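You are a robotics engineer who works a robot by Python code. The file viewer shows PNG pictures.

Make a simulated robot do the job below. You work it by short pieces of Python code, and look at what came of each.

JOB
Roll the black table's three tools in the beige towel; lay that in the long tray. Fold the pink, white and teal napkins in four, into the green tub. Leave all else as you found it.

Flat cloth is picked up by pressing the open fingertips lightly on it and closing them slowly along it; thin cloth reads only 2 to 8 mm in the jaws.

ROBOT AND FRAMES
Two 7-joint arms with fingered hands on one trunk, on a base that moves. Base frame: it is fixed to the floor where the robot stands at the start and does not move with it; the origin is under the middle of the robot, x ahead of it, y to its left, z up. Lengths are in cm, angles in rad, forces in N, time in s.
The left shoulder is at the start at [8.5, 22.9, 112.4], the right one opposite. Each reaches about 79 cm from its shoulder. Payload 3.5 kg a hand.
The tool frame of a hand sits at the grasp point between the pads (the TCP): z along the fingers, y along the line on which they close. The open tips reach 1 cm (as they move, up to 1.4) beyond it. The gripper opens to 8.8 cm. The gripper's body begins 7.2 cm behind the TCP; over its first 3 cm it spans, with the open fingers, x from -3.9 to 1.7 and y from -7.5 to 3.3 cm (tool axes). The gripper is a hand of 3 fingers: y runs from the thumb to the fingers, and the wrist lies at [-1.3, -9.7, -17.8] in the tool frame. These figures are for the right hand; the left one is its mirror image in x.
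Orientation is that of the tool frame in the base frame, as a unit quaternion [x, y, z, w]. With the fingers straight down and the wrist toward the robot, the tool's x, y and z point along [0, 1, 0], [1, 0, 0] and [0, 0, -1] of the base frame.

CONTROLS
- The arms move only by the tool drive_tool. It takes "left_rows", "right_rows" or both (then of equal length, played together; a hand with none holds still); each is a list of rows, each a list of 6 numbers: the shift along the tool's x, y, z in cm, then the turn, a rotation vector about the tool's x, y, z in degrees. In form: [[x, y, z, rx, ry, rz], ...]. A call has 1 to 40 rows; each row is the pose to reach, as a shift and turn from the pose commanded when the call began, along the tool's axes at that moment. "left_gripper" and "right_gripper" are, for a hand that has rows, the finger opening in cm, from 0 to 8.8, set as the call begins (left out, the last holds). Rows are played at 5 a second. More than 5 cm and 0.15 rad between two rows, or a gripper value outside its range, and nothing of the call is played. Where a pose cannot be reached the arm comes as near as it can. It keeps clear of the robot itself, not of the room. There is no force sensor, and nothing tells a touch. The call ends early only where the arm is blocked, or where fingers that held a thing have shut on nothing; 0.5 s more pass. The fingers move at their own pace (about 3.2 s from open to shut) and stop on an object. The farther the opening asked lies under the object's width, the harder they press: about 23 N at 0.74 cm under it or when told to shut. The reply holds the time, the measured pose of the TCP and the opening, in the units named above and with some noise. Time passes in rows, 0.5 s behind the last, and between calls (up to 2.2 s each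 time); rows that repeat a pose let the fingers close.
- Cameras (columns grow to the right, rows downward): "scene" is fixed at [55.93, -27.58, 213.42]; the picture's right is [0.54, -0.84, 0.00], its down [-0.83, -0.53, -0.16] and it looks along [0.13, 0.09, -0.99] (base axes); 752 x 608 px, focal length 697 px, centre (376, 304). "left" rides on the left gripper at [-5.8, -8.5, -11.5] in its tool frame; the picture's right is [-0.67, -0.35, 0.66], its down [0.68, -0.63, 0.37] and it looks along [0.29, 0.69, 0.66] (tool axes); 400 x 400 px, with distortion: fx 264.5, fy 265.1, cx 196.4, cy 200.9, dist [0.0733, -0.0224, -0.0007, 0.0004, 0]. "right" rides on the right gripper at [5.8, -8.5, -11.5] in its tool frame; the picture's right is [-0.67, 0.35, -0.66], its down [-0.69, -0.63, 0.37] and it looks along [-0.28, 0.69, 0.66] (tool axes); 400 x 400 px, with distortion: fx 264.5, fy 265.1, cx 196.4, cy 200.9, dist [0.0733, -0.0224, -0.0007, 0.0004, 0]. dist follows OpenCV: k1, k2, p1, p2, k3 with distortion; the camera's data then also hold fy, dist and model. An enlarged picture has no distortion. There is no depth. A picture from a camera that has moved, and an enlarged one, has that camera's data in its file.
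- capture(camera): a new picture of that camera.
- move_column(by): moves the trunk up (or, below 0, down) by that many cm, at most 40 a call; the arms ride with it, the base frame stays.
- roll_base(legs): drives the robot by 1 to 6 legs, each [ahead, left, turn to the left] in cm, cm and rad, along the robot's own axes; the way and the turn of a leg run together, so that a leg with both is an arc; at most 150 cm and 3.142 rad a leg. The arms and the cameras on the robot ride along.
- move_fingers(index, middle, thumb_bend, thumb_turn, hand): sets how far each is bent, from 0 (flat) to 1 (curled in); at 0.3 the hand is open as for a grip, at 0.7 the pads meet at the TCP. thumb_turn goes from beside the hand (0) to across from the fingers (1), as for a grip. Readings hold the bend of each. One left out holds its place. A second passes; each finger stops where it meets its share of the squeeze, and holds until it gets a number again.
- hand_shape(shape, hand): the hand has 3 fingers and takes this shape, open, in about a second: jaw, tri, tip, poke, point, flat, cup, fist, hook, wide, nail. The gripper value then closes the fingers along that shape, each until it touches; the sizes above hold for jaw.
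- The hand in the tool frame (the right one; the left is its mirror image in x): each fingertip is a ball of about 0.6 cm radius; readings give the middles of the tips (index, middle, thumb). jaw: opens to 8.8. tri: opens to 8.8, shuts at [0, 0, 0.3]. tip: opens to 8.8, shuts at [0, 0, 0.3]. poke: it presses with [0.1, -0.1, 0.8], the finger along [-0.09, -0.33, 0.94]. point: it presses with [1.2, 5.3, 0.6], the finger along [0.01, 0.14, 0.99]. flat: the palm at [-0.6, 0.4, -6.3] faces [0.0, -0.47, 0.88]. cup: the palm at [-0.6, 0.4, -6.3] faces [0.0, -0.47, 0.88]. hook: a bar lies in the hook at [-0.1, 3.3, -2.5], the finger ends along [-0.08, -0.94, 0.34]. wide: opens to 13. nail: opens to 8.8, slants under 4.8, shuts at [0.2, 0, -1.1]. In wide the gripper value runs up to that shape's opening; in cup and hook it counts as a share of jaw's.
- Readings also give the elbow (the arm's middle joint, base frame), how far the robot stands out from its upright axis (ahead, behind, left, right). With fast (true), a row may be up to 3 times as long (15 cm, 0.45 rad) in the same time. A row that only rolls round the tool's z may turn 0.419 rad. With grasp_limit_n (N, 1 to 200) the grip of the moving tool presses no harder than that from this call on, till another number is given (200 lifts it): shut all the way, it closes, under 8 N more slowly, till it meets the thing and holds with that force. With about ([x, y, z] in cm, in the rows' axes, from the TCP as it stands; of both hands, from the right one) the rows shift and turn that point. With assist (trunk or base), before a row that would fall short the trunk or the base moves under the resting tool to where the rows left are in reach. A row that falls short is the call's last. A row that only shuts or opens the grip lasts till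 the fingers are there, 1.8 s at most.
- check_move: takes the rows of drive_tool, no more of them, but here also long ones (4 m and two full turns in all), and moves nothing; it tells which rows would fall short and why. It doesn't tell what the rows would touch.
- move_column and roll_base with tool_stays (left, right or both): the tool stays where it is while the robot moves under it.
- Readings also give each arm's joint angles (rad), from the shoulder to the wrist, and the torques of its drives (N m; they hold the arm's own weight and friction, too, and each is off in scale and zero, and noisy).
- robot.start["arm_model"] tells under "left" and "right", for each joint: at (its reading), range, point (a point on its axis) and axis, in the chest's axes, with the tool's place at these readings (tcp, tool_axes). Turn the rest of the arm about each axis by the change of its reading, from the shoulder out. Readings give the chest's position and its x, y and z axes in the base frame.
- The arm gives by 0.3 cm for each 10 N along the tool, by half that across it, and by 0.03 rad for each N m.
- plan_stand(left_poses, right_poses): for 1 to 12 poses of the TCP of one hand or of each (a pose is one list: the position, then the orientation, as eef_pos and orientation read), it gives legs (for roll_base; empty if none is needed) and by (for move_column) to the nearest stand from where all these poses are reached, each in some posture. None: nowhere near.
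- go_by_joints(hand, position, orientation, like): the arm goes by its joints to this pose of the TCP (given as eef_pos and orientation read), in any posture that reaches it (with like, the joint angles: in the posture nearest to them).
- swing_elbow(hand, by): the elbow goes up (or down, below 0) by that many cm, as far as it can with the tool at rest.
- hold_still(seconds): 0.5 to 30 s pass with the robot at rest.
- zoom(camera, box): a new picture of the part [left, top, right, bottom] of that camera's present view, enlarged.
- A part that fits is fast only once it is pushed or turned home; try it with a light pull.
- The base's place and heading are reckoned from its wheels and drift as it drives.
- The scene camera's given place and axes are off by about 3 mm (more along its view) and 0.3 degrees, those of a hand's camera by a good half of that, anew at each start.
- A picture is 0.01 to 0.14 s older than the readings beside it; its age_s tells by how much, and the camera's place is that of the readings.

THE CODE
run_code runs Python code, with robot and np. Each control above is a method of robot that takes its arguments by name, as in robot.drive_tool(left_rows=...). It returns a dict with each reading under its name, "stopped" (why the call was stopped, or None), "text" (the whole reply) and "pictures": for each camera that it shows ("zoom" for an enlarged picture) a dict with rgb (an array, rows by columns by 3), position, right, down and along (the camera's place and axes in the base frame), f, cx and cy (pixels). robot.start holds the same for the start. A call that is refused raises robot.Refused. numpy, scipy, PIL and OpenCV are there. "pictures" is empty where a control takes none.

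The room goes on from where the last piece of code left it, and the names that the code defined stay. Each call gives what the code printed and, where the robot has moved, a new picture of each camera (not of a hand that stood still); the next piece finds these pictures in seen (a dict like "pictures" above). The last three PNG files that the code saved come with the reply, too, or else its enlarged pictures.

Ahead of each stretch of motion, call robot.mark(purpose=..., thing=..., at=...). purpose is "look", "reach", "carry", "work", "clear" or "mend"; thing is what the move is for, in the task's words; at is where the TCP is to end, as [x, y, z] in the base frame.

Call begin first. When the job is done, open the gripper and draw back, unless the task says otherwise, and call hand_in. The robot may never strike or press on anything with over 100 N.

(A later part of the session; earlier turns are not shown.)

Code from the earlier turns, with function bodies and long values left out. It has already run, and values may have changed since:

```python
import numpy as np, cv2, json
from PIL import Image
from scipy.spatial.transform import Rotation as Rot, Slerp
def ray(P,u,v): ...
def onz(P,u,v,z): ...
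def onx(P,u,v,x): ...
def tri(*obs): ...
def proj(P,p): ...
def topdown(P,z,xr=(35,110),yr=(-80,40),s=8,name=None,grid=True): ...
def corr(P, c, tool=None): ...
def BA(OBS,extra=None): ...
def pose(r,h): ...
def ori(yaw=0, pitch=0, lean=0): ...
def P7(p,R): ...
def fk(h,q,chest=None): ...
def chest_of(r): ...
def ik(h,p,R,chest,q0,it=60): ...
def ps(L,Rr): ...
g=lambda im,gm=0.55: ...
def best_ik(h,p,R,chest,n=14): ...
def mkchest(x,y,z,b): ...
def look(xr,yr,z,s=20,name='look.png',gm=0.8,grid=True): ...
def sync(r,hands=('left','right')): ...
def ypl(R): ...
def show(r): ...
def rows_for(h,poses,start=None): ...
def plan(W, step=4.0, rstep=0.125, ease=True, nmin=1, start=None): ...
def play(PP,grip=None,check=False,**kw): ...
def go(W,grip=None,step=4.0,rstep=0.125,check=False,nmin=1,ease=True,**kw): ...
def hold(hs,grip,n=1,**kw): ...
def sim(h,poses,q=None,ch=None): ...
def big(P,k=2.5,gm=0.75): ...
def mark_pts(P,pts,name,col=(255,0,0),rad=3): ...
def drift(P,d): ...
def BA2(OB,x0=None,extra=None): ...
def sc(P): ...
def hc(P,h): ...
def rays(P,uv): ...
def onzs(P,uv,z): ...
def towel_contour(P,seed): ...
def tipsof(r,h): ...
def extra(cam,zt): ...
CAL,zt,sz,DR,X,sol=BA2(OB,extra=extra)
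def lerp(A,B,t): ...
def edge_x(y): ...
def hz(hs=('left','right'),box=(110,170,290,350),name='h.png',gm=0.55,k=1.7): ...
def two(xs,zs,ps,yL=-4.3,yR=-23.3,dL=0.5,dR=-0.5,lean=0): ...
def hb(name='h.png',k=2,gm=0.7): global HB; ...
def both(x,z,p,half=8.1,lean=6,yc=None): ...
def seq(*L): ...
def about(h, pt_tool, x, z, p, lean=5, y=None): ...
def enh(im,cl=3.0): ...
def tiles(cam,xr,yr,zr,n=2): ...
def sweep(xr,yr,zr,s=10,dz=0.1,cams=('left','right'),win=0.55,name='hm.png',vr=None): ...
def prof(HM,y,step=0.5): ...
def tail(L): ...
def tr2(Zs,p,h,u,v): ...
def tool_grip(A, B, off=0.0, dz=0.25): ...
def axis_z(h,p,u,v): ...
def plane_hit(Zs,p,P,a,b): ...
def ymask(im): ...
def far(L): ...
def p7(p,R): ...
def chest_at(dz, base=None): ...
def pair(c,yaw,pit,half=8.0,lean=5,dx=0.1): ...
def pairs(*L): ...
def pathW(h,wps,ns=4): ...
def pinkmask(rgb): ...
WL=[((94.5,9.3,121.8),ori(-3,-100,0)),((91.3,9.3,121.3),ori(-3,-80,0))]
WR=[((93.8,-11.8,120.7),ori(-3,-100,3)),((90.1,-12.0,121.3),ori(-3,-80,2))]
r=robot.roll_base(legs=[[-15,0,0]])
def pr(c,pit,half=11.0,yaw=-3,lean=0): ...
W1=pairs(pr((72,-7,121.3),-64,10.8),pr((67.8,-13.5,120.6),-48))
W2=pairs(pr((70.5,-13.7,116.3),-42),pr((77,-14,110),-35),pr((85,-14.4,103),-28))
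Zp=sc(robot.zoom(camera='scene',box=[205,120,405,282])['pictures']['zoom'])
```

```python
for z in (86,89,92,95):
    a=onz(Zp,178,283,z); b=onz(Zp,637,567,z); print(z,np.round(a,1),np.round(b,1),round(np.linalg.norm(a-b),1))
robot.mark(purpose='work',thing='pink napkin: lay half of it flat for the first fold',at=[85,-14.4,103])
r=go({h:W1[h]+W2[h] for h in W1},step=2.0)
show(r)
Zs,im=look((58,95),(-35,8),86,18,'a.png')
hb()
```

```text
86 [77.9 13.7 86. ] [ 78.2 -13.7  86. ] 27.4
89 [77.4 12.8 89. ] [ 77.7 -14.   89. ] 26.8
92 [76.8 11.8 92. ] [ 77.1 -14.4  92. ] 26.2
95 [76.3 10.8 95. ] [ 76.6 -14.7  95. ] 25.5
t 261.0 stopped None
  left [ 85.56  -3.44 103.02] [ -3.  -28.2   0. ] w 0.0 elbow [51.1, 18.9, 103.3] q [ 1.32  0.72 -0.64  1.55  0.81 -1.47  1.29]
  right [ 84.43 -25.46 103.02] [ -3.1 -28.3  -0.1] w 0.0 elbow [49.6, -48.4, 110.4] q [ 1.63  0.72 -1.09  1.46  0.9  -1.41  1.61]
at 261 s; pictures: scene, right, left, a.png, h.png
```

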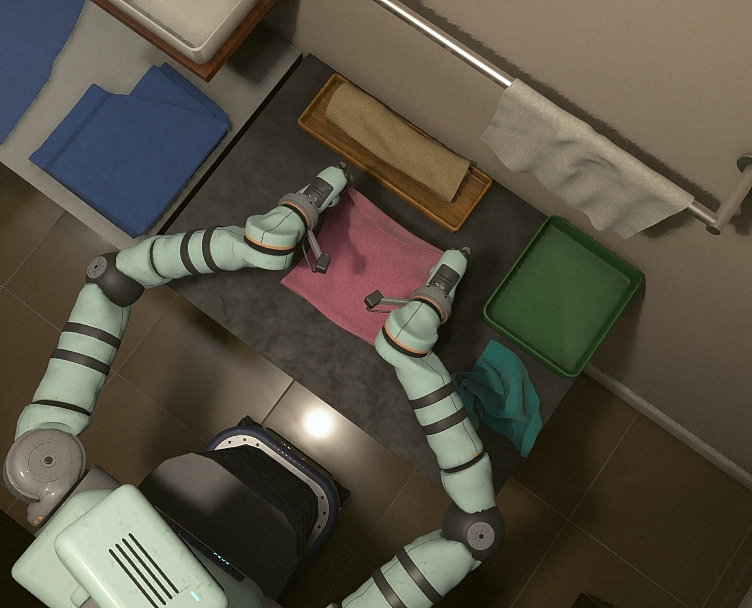

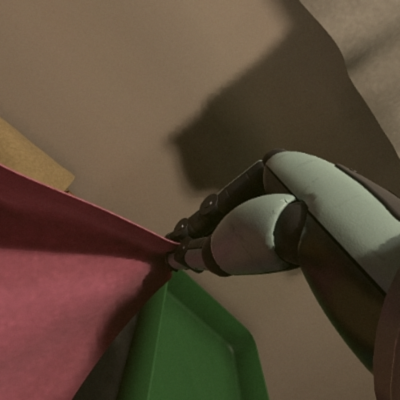

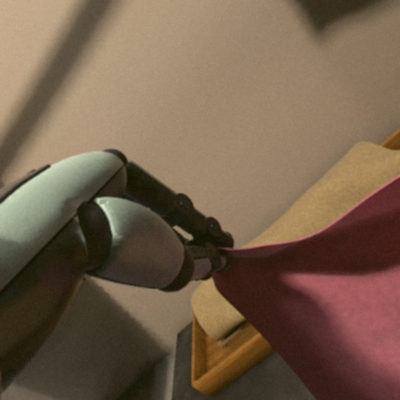

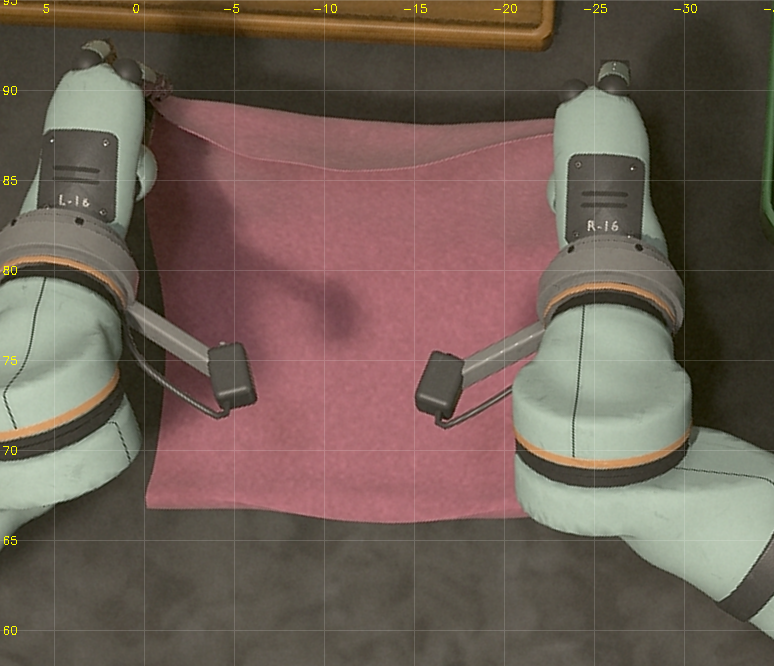

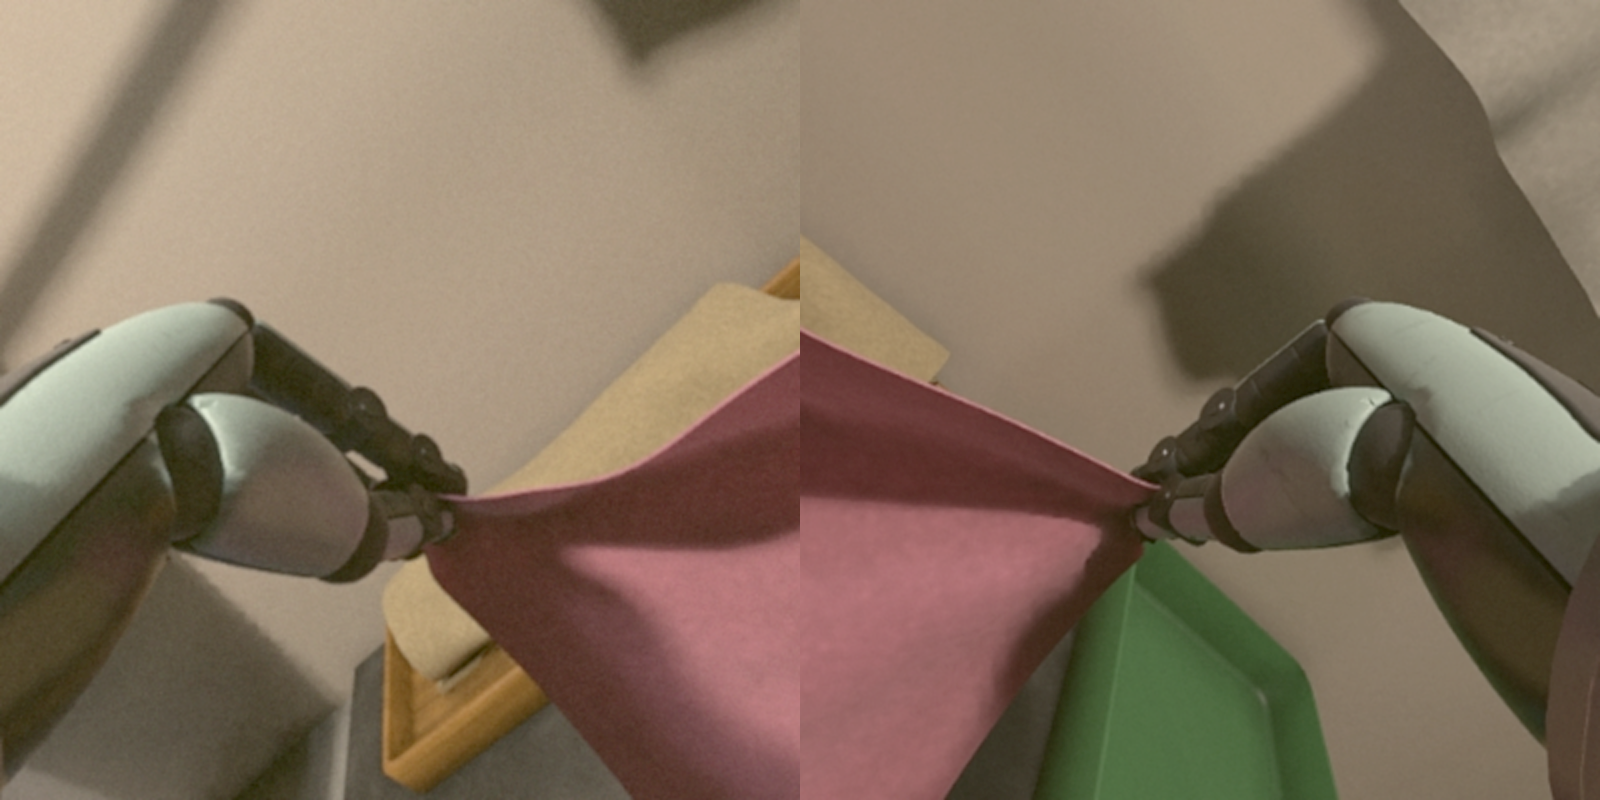

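```python
Zs,im=look((62,78),(-30,3),86,36,'a.png')
Image.fromarray(enh(np.array(Image.open('a.png').convert('RGB')),3)).save('b.png')
```

```text
at 261 s; pictures: a.png, b.png
```

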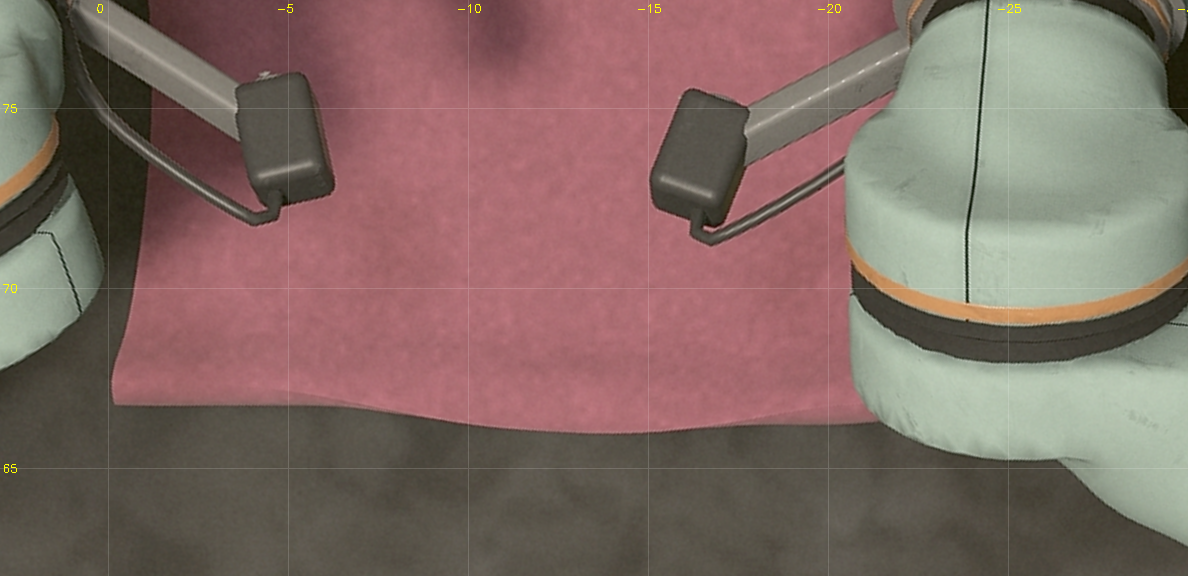

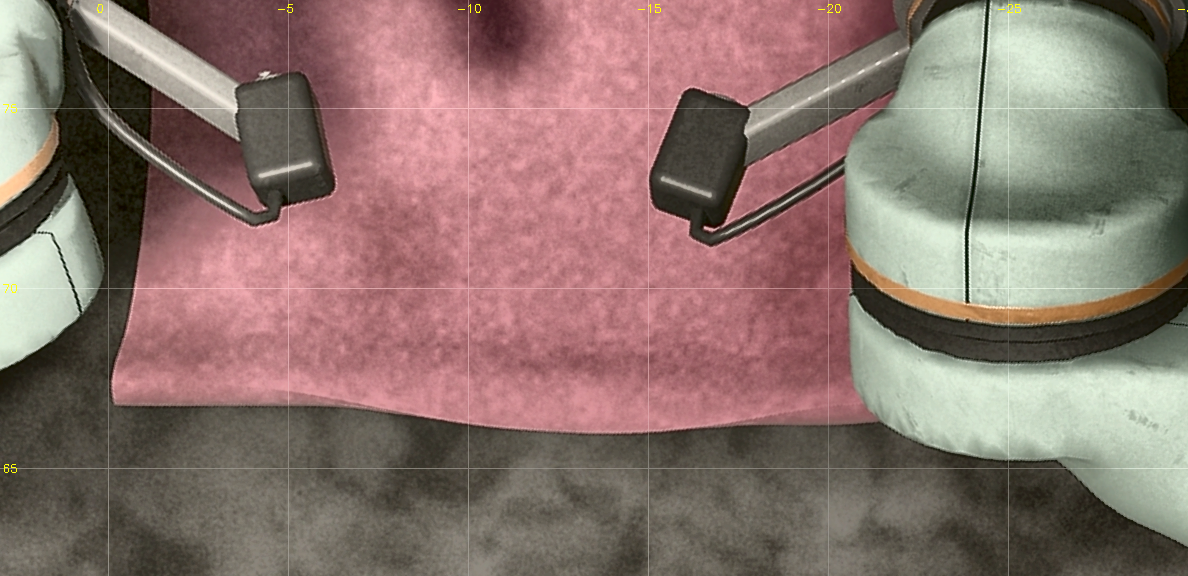

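```python
robot.mark(purpose='mend',thing='pink napkin: draw out the curled hem',at=[86,-14.4,111])
r=go(pairs(pr((85.6,-14.4,107),-28),pr((86,-14.4,111),-28)),step=1.6)
show(r)
Zs,im=look((60,92),(-32,6),86,24,'a.png')
```

```text
t 262.8 stopped None
  left [ 86.58  -3.42 110.95] [ -3.  -27.9  -0. ] w 0.0 elbow [52.4, 17.2, 108.2] q [ 1.5   0.72 -0.61  1.42  0.96 -1.54  1.22]
  right [ 85.48 -25.47 111.02] [ -3.1 -28.2  -0.1] w 0.0 elbow [49.9, -46.8, 114.8] q [ 1.78  0.7  -1.05  1.33  1.05 -1.44  1.48]
at 263 s; pictures: scene, right, left, a.png
```

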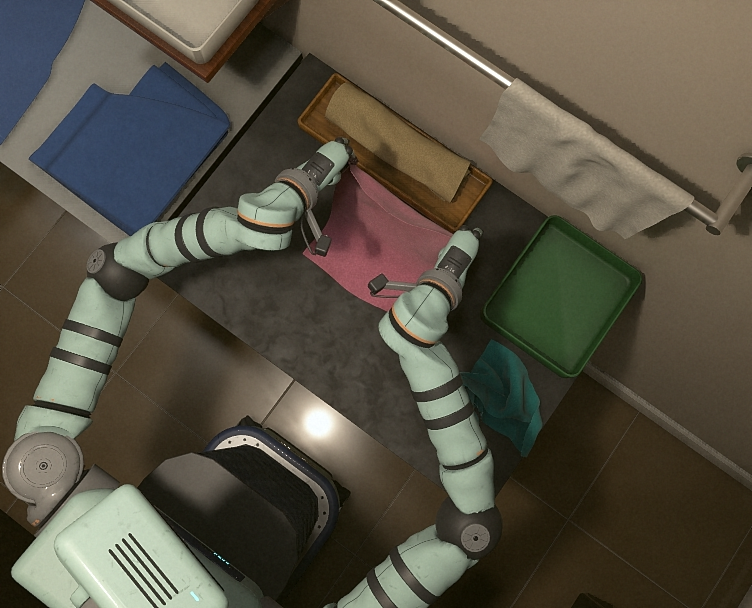

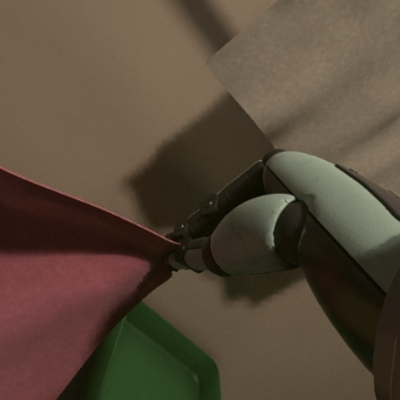

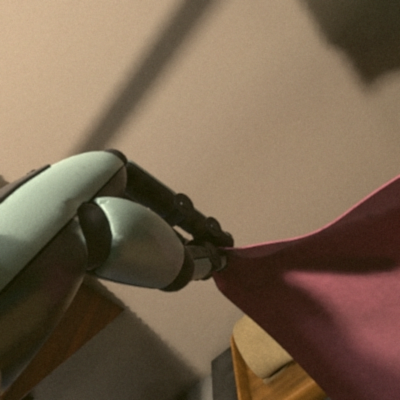

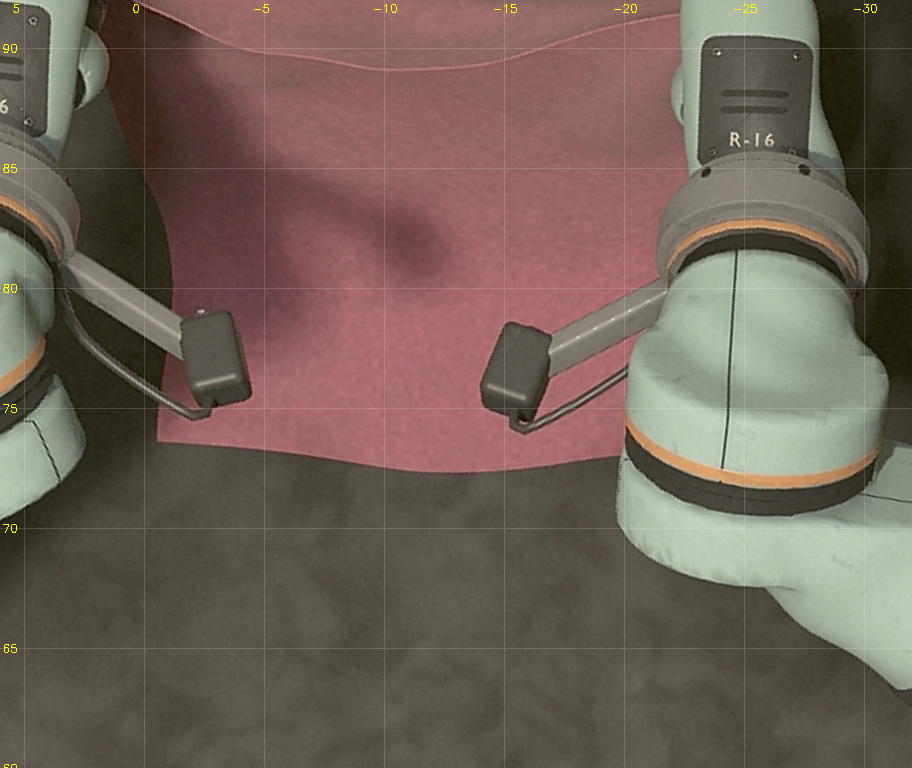

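```python
Zs,im=look((69,83),(-22,3),86,44,'a.png',grid=False)
Image.fromarray(enh(np.array(Image.open('a.png').convert('RGB')),3)).save('b.png')
```

```text
at 263 s; pictures: a.png, b.png
```

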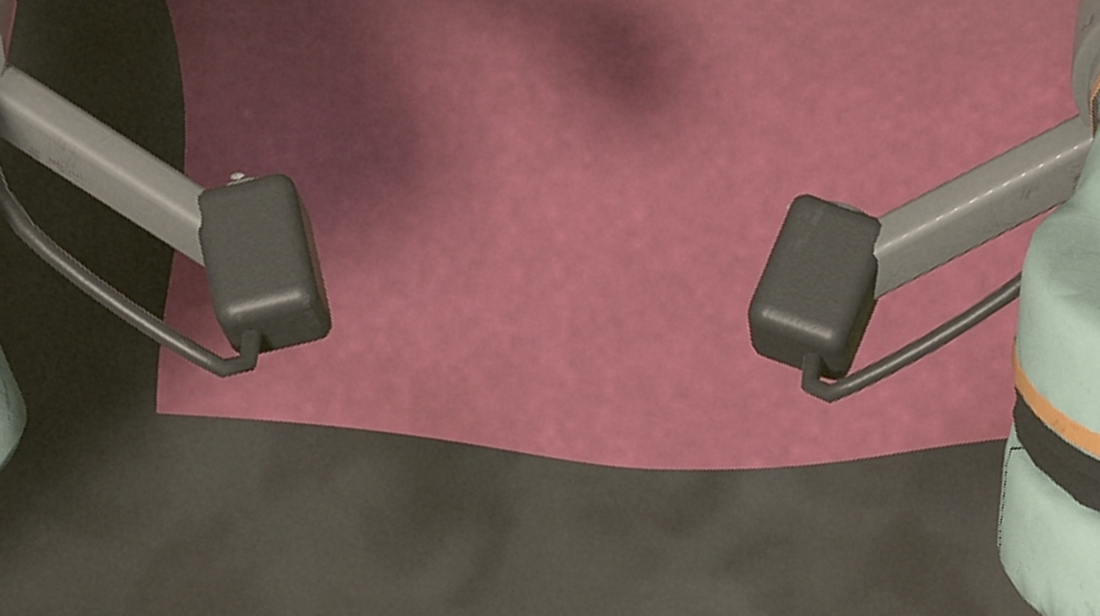

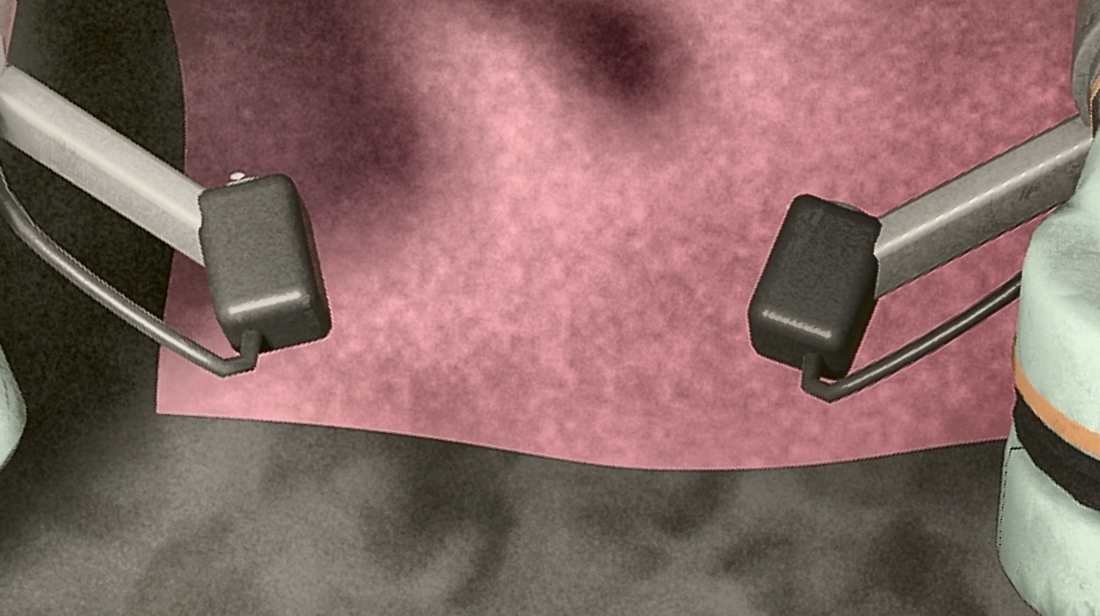

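```python
robot.mark(purpose='work',thing='pink napkin: first fold',at=[75.3,-13.3,87.4])
W=pairs(pr((87.5,-14.2,105),-26,yaw=-2),pr((87.3,-14,101),-25,yaw=-2),pr((83,-13.7,98.3),-26,yaw=-1.5),pr((78.6,-13.4,94),-28,yaw=-1),pr((76.8,-13.3,91.2),-30,yaw=-1))
for h in W: sim(h,pathW(h,W[h]))
r=go(W,step=1.7)
show(r)
Zs,im=look((62,94),(-32,6),86,24,'a.png')
hb()
```

```text
left q [ 0.97  0.77 -0.72  1.91  0.53 -1.53  1.56] margin 0.60 err 0.03 elbow [46. 23. 95.] wrist [ 60.  -1. 102.] reach 38.6
right q [ 1.36  0.75 -1.18  1.79  0.61 -1.52  1.91] margin 0.72 err 0.03 elbow [ 47. -51. 103.] wrist [ 59. -25. 102.] reach 41.3
t 267.1 stopped None
  left [76.97 -2.34 91.24] [ -0.9 -29.8  -0.1] w 0.0 elbow [45.4, 23.3, 95.2] q [ 0.97  0.78 -0.71  1.93  0.54 -1.54  1.57]
  right [ 76.64 -24.36  91.21] [ -1.  -30.1   0. ] w 0.0 elbow [47.2, -51.6, 102.9] q [ 1.35  0.75 -1.17  1.8   0.61 -1.53  1.91]
at 267 s; pictures: scene, right, left, a.png, h.png
```

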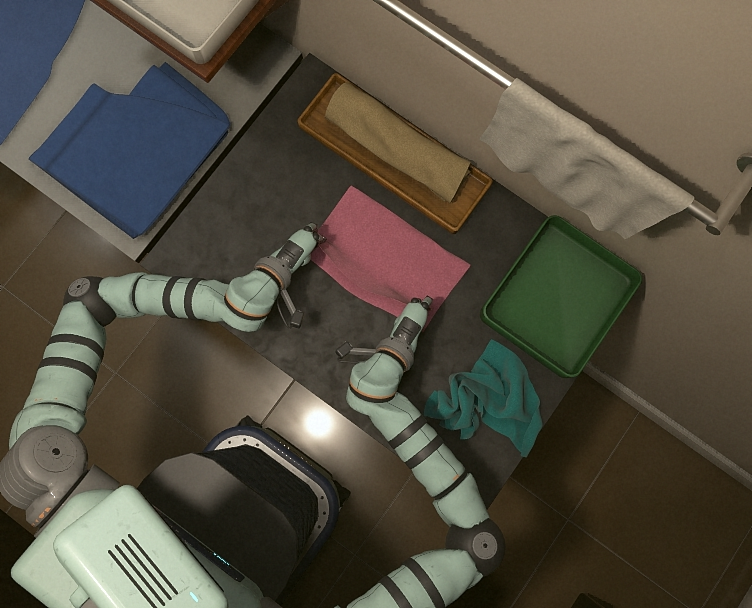

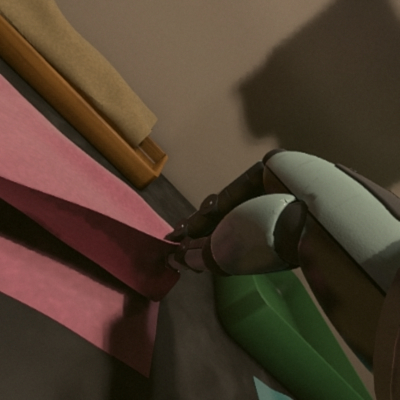

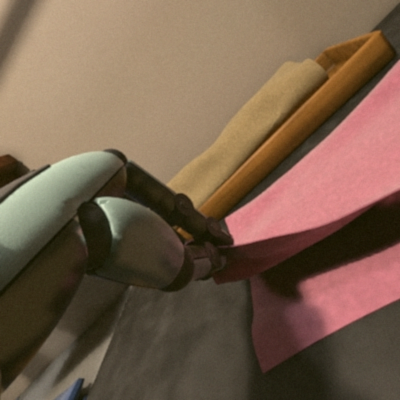

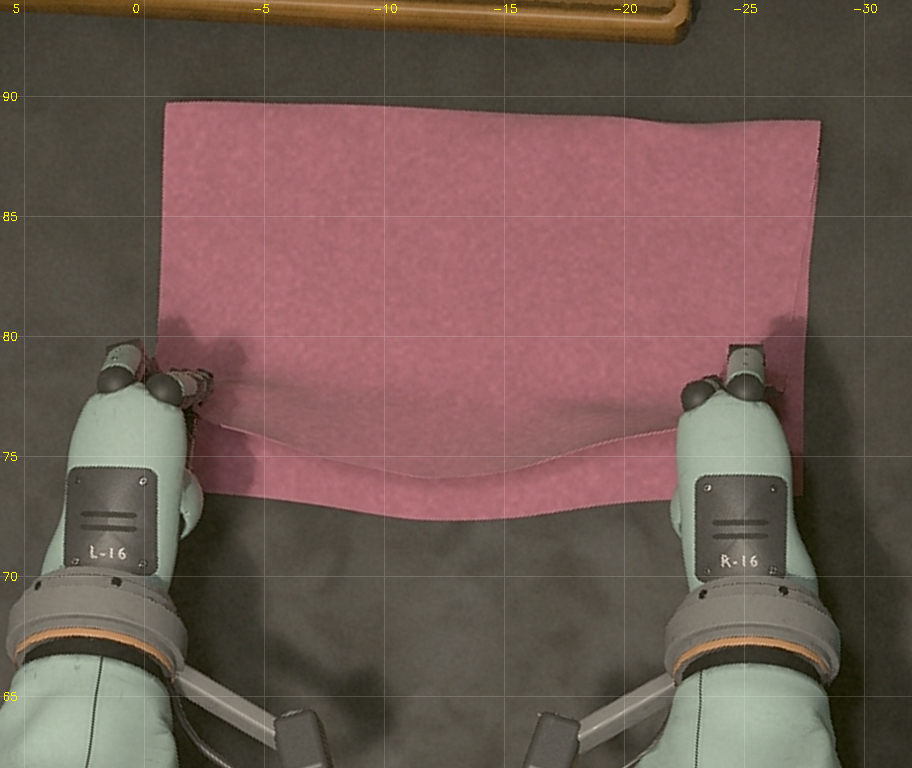

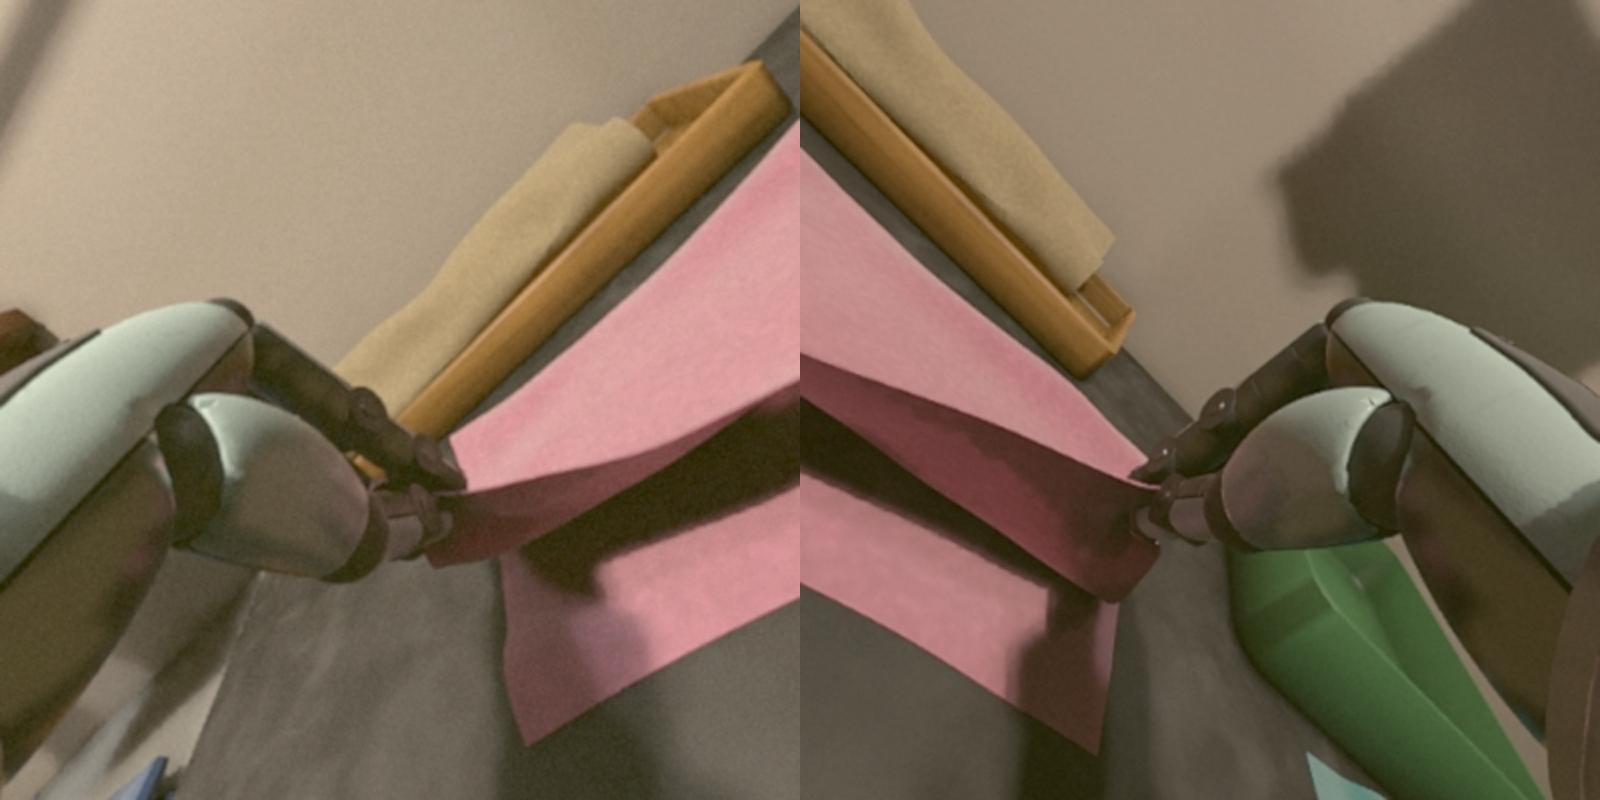

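```python
print(onz(HB['left'],528,745,85.95),onz(HB['right'],298,754,85.95))
W={'left':[((76.0,-2.25,89.3),ori(-1,-33,0)),((75.5,-2.2,87.8),ori(-1,-35,0))],'right':[((75.7,-24.55,89.3),ori(-1,-33,0)),((75.2,-24.6,87.8),ori(-1,-35,0))]}
for h in W: sim(h,pathW(h,W[h]))
r=go(W,step=1.0)
robot.mark(purpose='clear',thing='pink napkin',at=[71,-13.3,93])
W={'left':[((75.2,-2.2,88.0),ori(-1,-35,0)),((74.6,-2.2,88.3),ori(-1,-35,0))],'right':[((74.9,-24.6,88.0),ori(-1,-35,0)),((74.3,-24.6,88.3),ori(-1,-35,0))]}
r=go(W,grip={'left':2.2,'right':2.2},step=0.22)
W={'left':[((72.5,-2.0,88.9),ori(-1,-33,0)),((71,-1.5,93),ori(-8,-25,0))],'right':[((72.2,-24.8,88.9),ori(-1,-33,0)),((71.5,-25,93),ori(8,-25,0))]}
r=go(W,grip={'left':3.5,'right':3.5},step=1.3)
show(r)
Zs,im=look((62,94),(-32,6),86,24,'a.png')
hb()
```

```text
[73.993 -0.437 85.95 ] [ 73.614 -27.513  85.95 ]
left q [ 0.86  0.77 -0.78  1.94  0.28 -1.44  1.64] margin 0.57 err 0.02 elbow [43. 24. 93.] wrist [57. -1. 97.] reach 37.9
right q [ 1.26  0.74 -1.23  1.82  0.4  -1.52  2.  ] margin 0.69 err 0.02 elbow [ 46. -52. 100.] wrist [ 57. -26.  97.] reach 40.5
t 273.5 stopped None
  left [70.92 -1.5  93.01] [ -7.8 -25.1  -0.3] w 3.29 elbow [43.4, 27.1, 96.7] q [ 0.91  0.91 -0.63  2.17  0.78 -1.61  1.53]
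  right [ 71.52 -25.1   93.03] [  8.1 -25.2  -0.1] w 3.29 elbow [45.4, -55.7, 105.4] q [ 1.36  0.92 -1.15  2.03  0.78 -1.47  1.79]
at 274 s; pictures: scene, right, left, a.png, h.png
```

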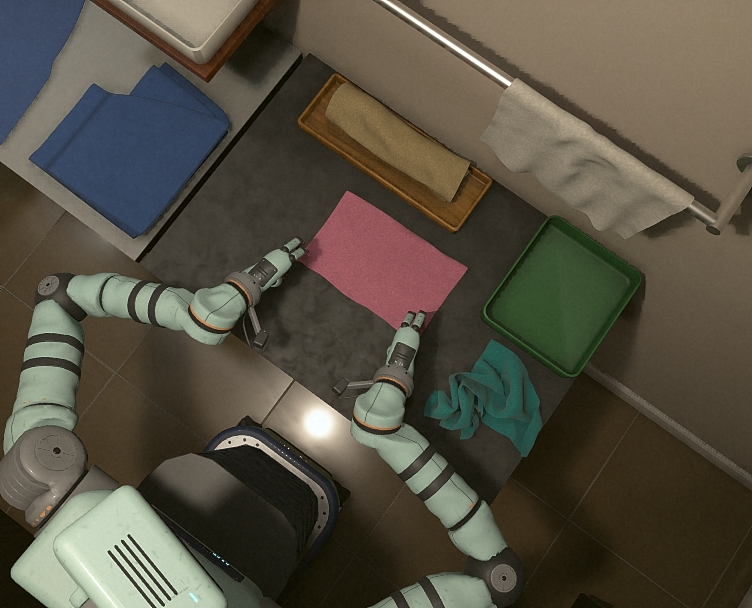

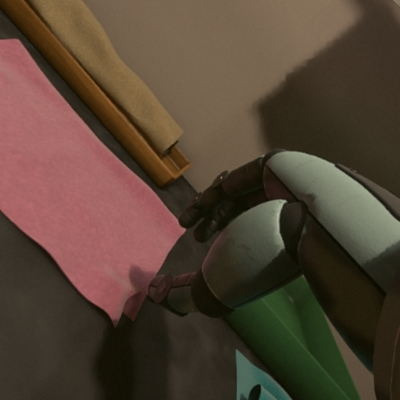

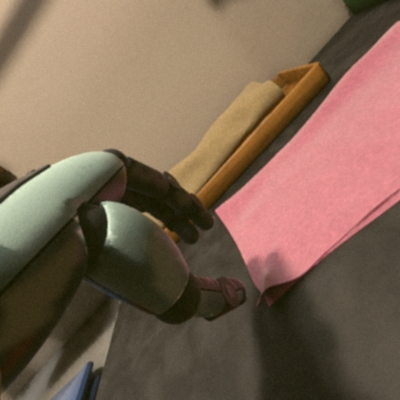

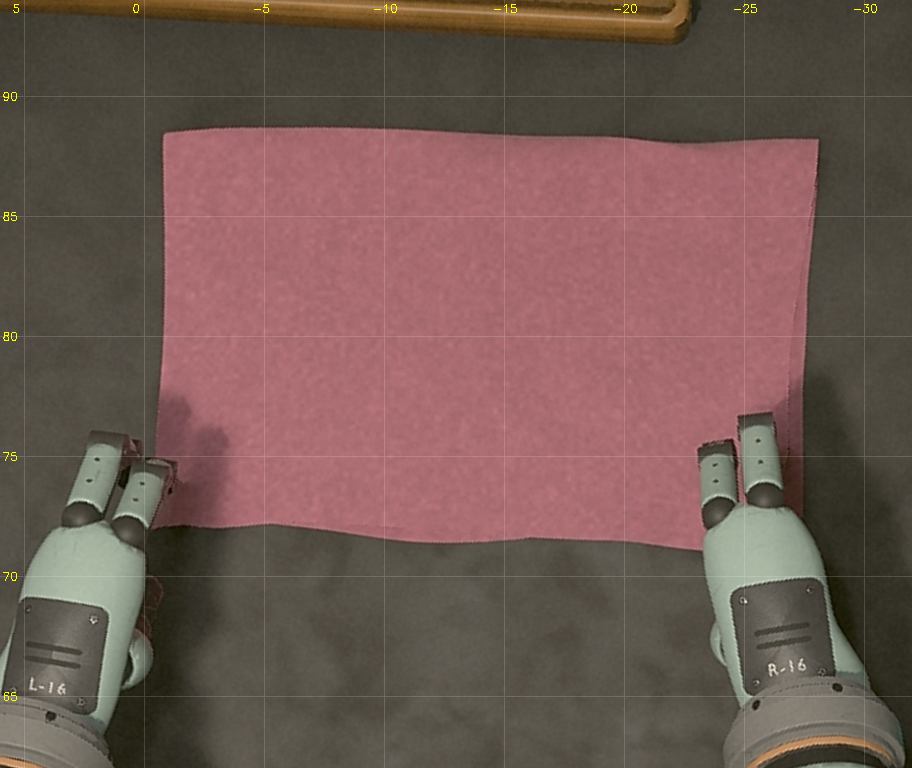

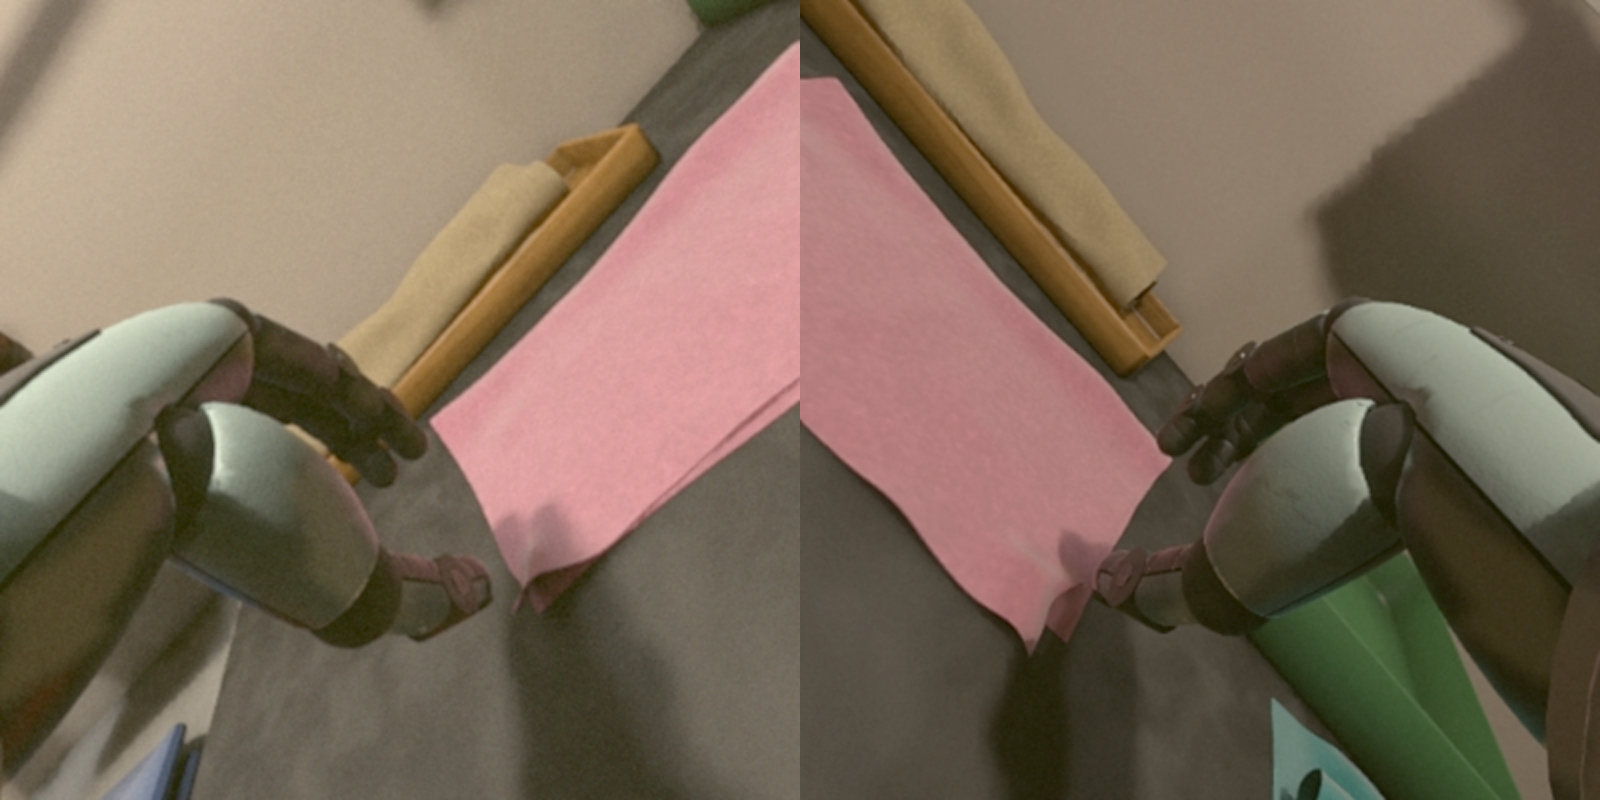

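```python
Zs,im=look((76,108),(-59,-30),91,26,'a.png',gm=0.6)
Zs,im=look((76,108),(-59,-30),86.2,26,'b.png',gm=0.6)
Image.fromarray(enh(np.array(Image.open('b.png').convert('RGB')),4)).save('b.png')
```

```text
at 274 s; pictures: a.png, b.png
```

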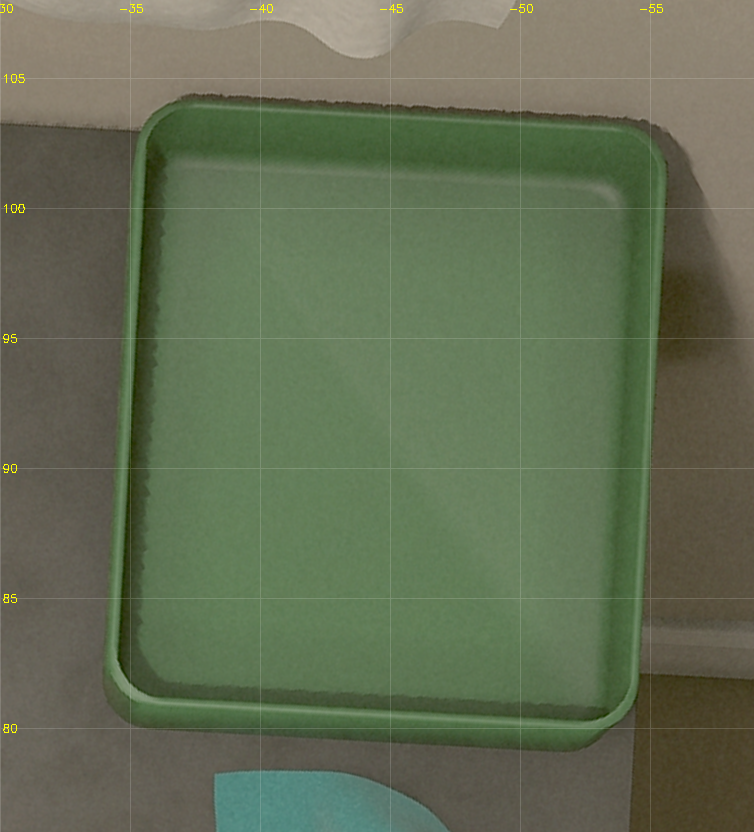

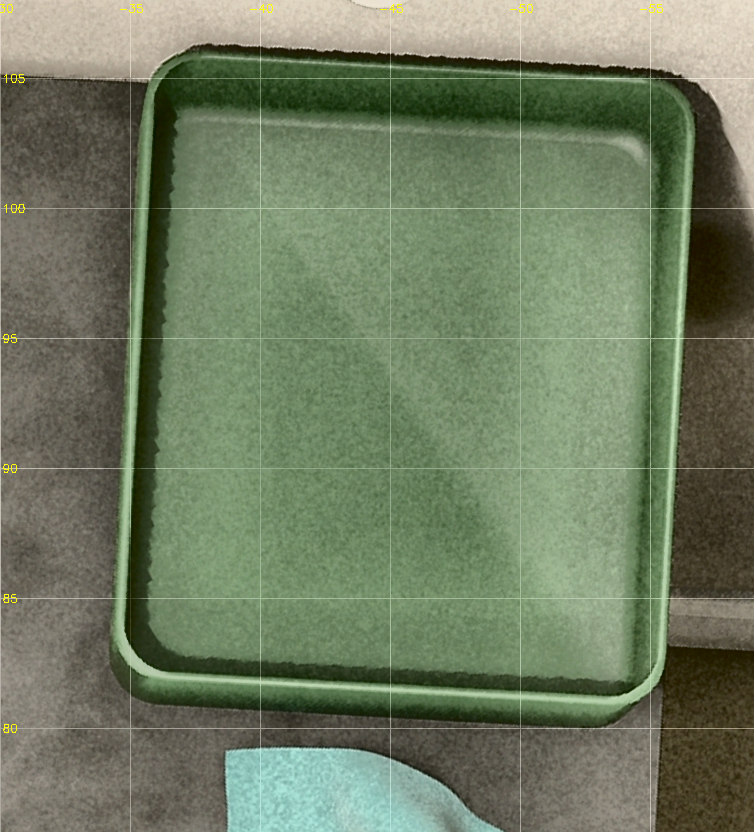

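```python
def face(c,yaw,tl,tr,pit=0,half=6.0,p0=-2):
    # spine along x (turned by yaw); right hand far, left hand near; pit>0 tilts both wrists to the right
    Rz=Rot.from_euler('z',yaw,degrees=True); c=np.array(c,float)
    return {'left':(c+Rz.apply([-half,0,0]),ori(yaw-90,p0+pit,tl)),'right':(c+Rz.apply([half,0,0]),ori(yaw+90,p0-pit,-tr))}
for by in (-24,-28,-31):
  for t in (10,16):
    ch=chest_at(0,(27.9+(by+15.45)*0.055,by,-0.053))
    W=pairs(face((80,-14,95),-2,t,t),face((80,-14.1,87),-2,t,t),face((82,-20,101),-2,t,t),face((90.5,-33,100),-3,t,t),face((91,-49.5,88.3),-3,t,t,5))
    print('base y',by,'tilt',t)
    for k in (2,4,5):
        for h in W: sim(h,pathW(h,W[h][:k],6),ch=ch)
```

```text
base y -24 tilt 10
left q [ 1.01  1.1  -0.79  2.05  1.87 -1.19 -0.26] margin 0.03 err 6.37 elbow [ 58.  21. 102.] wrist [ 73.  -4. 104.] reach 35.5
right q [ 1.62  0.32 -1.24  1.04  1.99 -1.02 -0.45] margin 0.26 err 0.03 elbow [ 65. -47. 106.] wrist [ 84. -25. 104.] reach 53.8
left q [ 1.64  0.53 -0.91  1.29  2.02 -1.42 -0.18] margin 0.03 err 6.37 elbow [ 68.   1. 109.] wrist [ 83. -22. 117.] reach 50.4
right q [ 1.84  0.37 -1.01  0.24  2.46 -1.67 -0.89] margin 0.20 err 0.03 elbow [ 66. -46. 114.] wrist [ 94. -44. 117.] reach 59.0
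left q [ 1.83 -0.22 -0.98  0.19  1.93 -1.16 -0.68] margin 0.03 err 6.37 elbow [ 61. -21. 109.] wrist [ 83. -40. 106.] reach 59.0
right q [ 1.55  0.63 -1.06  0.3   2.66 -1.63 -1.26] margin 0.16 err 1.41 elbow [ 65. -53. 108.] wrist [ 93. -61. 105.] reach 58.9
base y -24 tilt 16
left q [ 0.98  1.13 -0.79  2.12  1.73 -1.11 -0.26] margin 0.03 err 6.79 elbow [ 57.  22. 102.] wrist [ 71.  -3. 104.] reach 33.8
right q [ 1.64  0.38 -1.32  1.16  1.85 -0.88 -0.39] margin 0.26 err 0.03 elbow [ 66. -48. 107.] wrist [ 82. -24. 104.] reach 52.3
left q [ 1.61  0.56 -0.92  1.39  1.89 -1.36 -0.16] margin 0.03 err 6.79 elbow [ 68.   2. 109.] wrist [ 81. -22. 117.] reach 48.7
right q [ 1.75  0.57 -1.07  0.69  2.36 -1.43 -0.82] margin 0.26 err 0.03 elbow [ 65. -53. 113.] wrist [ 92. -43. 117.] reach 57.2
left q [ 1.79 -0.2  -0.94  0.3   1.76 -1.12 -0.64] margin 0.03 err 6.79 elbow [ 61. -20. 108.] wrist [ 82. -40. 106.] reach 58.9
right q [ 1.55  0.58 -0.91  0.19  2.53 -1.63 -1.37] margin 0.16 err 0.06 elbow [ 65. -55. 107.] wrist [ 93. -61. 104.] reach 59.0
base y -28 tilt 10
left q [ 0.97  1.23 -0.79  2.04  1.98 -1.13 -0.42] margin 0.03 err 3.30 elbow [ 55.  19. 104.] wrist [ 73.  -4. 104.] reach 35.6
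right q [ 1.65  0.17 -1.2   0.85  1.97 -1.04 -0.48] margin 0.37 err 0.03 elbow [ 65. -46. 106.] wrist [ 84. -25. 104.] reach 55.8
left q [ 1.61  0.65 -0.94  1.37  2.09 -1.41 -0.22] margin 0.03 err 3.30 elbow [ 68.   1. 110.] wrist [ 83. -22. 117.] reach 49.1
right q [ 1.87  0.29 -0.98  0.19  2.39 -1.61 -0.89] margin 0.16 err 0.46 elbow [ 65. -47. 114.] wrist [ 93. -44. 117.] reach 59.0
left q [ 1.71 -0.01 -1.03  0.56  1.88 -1.22 -0.5 ] margin 0.03 err 3.30 elbow [ 64. -19. 107.] wrist [ 84. -40. 107.] reach 58.0
right q [ 1.58  0.51 -0.95  0.19  2.53 -1.63 -1.25] margin 0.16 err 0.92 elbow [ 65. -57. 108.] wrist [ 93. -61. 105.] reach 59.0
base y -28 tilt 16
left q [ 0.96  1.28 -0.81  2.12  1.84 -1.01 -0.43] margin 0.03 err 3.81 elbow [ 54.  20. 105.] wrist [ 71.  -3. 104.] reach 33.9
right q [ 1.66  0.23 -1.28  1.    1.85 -0.91 -0.41] margin 0.37 err 0.02 elbow [ 65. -48. 107.] wrist [ 82. -24. 104.] reach 54.3
left q [ 1.6   0.69 -0.95  1.48  1.96 -1.32 -0.21] margin 0.03 err 3.81 elbow [ 67.   2. 110.] wrist [ 81. -22. 117.] reach 47.3
right q [ 1.78  0.45 -1.03  0.6   2.29 -1.42 -0.81] margin 0.37 err 0.03 elbow [ 66. -53. 113.] wrist [ 92. -43. 117.] reach 57.8
left q [ 1.67  0.07 -1.08  0.77  1.73 -1.14 -0.4 ] margin 0.03 err 3.81 elbow [ 65. -17. 106.] wrist [ 82. -40. 106.] reach 56.6
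right q [ 1.49  0.61 -0.89  0.46  2.42 -1.49 -1.24] margin 0.37 err 0.03 elbow [ 64. -60. 106.] wrist [ 93. -61. 104.] reach 58.5
base y -31 tilt 10
left q [-1.12  2.44  1.    1.88  2.77 -0.56 -1.31] margin 0.03 err 0.03 elbow [ 54.  12. 120.] wrist [ 73.  -4. 104.] reach 39.4
right q [ 1.69  0.03 -1.15  0.64  1.98 -1.07 -0.55] margin 0.43 err 0.03 elbow [ 63. -45. 106.] wrist [ 84. -25. 104.] reach 57.5
left q [-1.12  2.54  1.5   1.39  2.59 -0.96 -0.65] margin 0.03 err 19.87 elbow [ 56.  10. 121.] wrist [ 81.  -5. 122.] reach 48.7
right q [ 1.88  0.24 -0.98  0.19  2.35 -1.55 -0.87] margin 0.16 err 0.91 elbow [ 65. -49. 114.] wrist [ 93. -44. 117.] reach 59.0
left q [-1.12  2.54  1.4   1.51  2.03 -0.62 -0.19] margin 0.03 err 40.90 elbow [ 56.  10. 121.] wrist [ 80.  -6. 118.] reach 46.8
right q [ 1.6   0.47 -0.96  0.19  2.51 -1.59 -1.23] margin 0.16 err 0.91 elbow [ 65. -58. 108.] wrist [ 94. -61. 105.] reach 59.0
base y -31 tilt 16
left q [-0.85  2.54  0.63  1.97 -0.01  0.35  1.03] margin 0.03 err 0.24 elbow [ 55.  10. 124.] wrist [ 71.  -3. 104.] reach 37.3
right q [ 1.68  0.11 -1.24  0.83  1.85 -0.93 -0.46] margin 0.46 err 0.03 elbow [ 64. -47. 106.] wrist [ 82. -24. 104.] reach 56.0
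left q [-1.12  2.54  1.5   1.47 -1.14  0.85  2.06] margin 0.03 err 18.41 elbow [ 56.  10. 121.] wrist [ 80.  -7. 121.] reach 47.4
right q [ 1.82  0.35 -0.99  0.46  2.25 -1.43 -0.83] margin 0.43 err 0.03 elbow [ 65. -53. 113.] wrist [ 92. -43. 117.] reach 58.5
left q [-1.12  2.54  1.4   1.57 -1.67  0.59  2.84] margin 0.03 err 40.46 elbow [ 56.  10. 121.] wrist [ 79.  -8. 117.] reach 45.6
right q [ 1.49  0.58 -0.87  0.52  2.35 -1.44 -1.19] margin 0.43 err 0.03 elbow [ 64. -62. 106.] wrist [ 93. -61. 104.] reach 58.2
at 274 s; pictures: none, as the robot has not moved
```

```python
robot.mark(purpose='reach',thing='pink napkin, middle line for the second fold',at=[80,-14.1,87])
r=robot.roll_base(legs=[[15,0,0]])
sync(r); show(r); print(r['robot x, y, heading'])
T=face((80.1,-14.15,91.5),-2,4,6,half=6.0)
W={'left':[((81,-5.5,95.5),ori(-45,-14,2)),T['left']],'right':[((86.5,-21.5,95.5),ori(45,-14,-3)),T['right']]}
for h in W: sim(h,pathW(h,W[h]))
go(W,check=True)
```

```text
t 275.5 stopped None
  left [85.58 -2.55 93.08] [ -8.1 -25.1  -0.3] w 3.29 elbow [58.2, 26.2, 96.7] q [ 0.91  0.91 -0.63  2.17  0.78 -1.61  1.53]
  right [ 86.05 -26.11  93.06] [  7.9 -25.2  -0.1] w 3.29 elbow [59.8, -56.6, 105.4] q [ 1.36  0.92 -1.14  2.03  0.78 -1.47  1.8 ]
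[27.56, -15.23, -0.053]
left q [ 1.25  0.87 -0.86  1.93  1.93 -1.35  0.02] margin 0.35 err 0.01 elbow [ 64.  22. 103.] wrist [ 74.  -4. 109.] reach 38.2
right q [ 1.64  0.58 -1.23  1.21  2.2  -1.14 -0.47] margin 0.53 err 0.02 elbow [ 65. -45. 109.] wrist [ 85. -25. 109.] reach 51.5
14 rows; every row is in reach
left fingertips at the last pose, as now bent (base frame): [[73.7, -16.3, 91.1], [75.0, -16.4, 91.3], [74.3, -11.6, 91.1]]
right fingertips at the last pose, as now bent (base frame): [[85.8, -12.0, 91.2], [87.2, -12.0, 91.3], [86.1, -16.7, 91.1]]
at 276 s; pictures: scene, right, left
```

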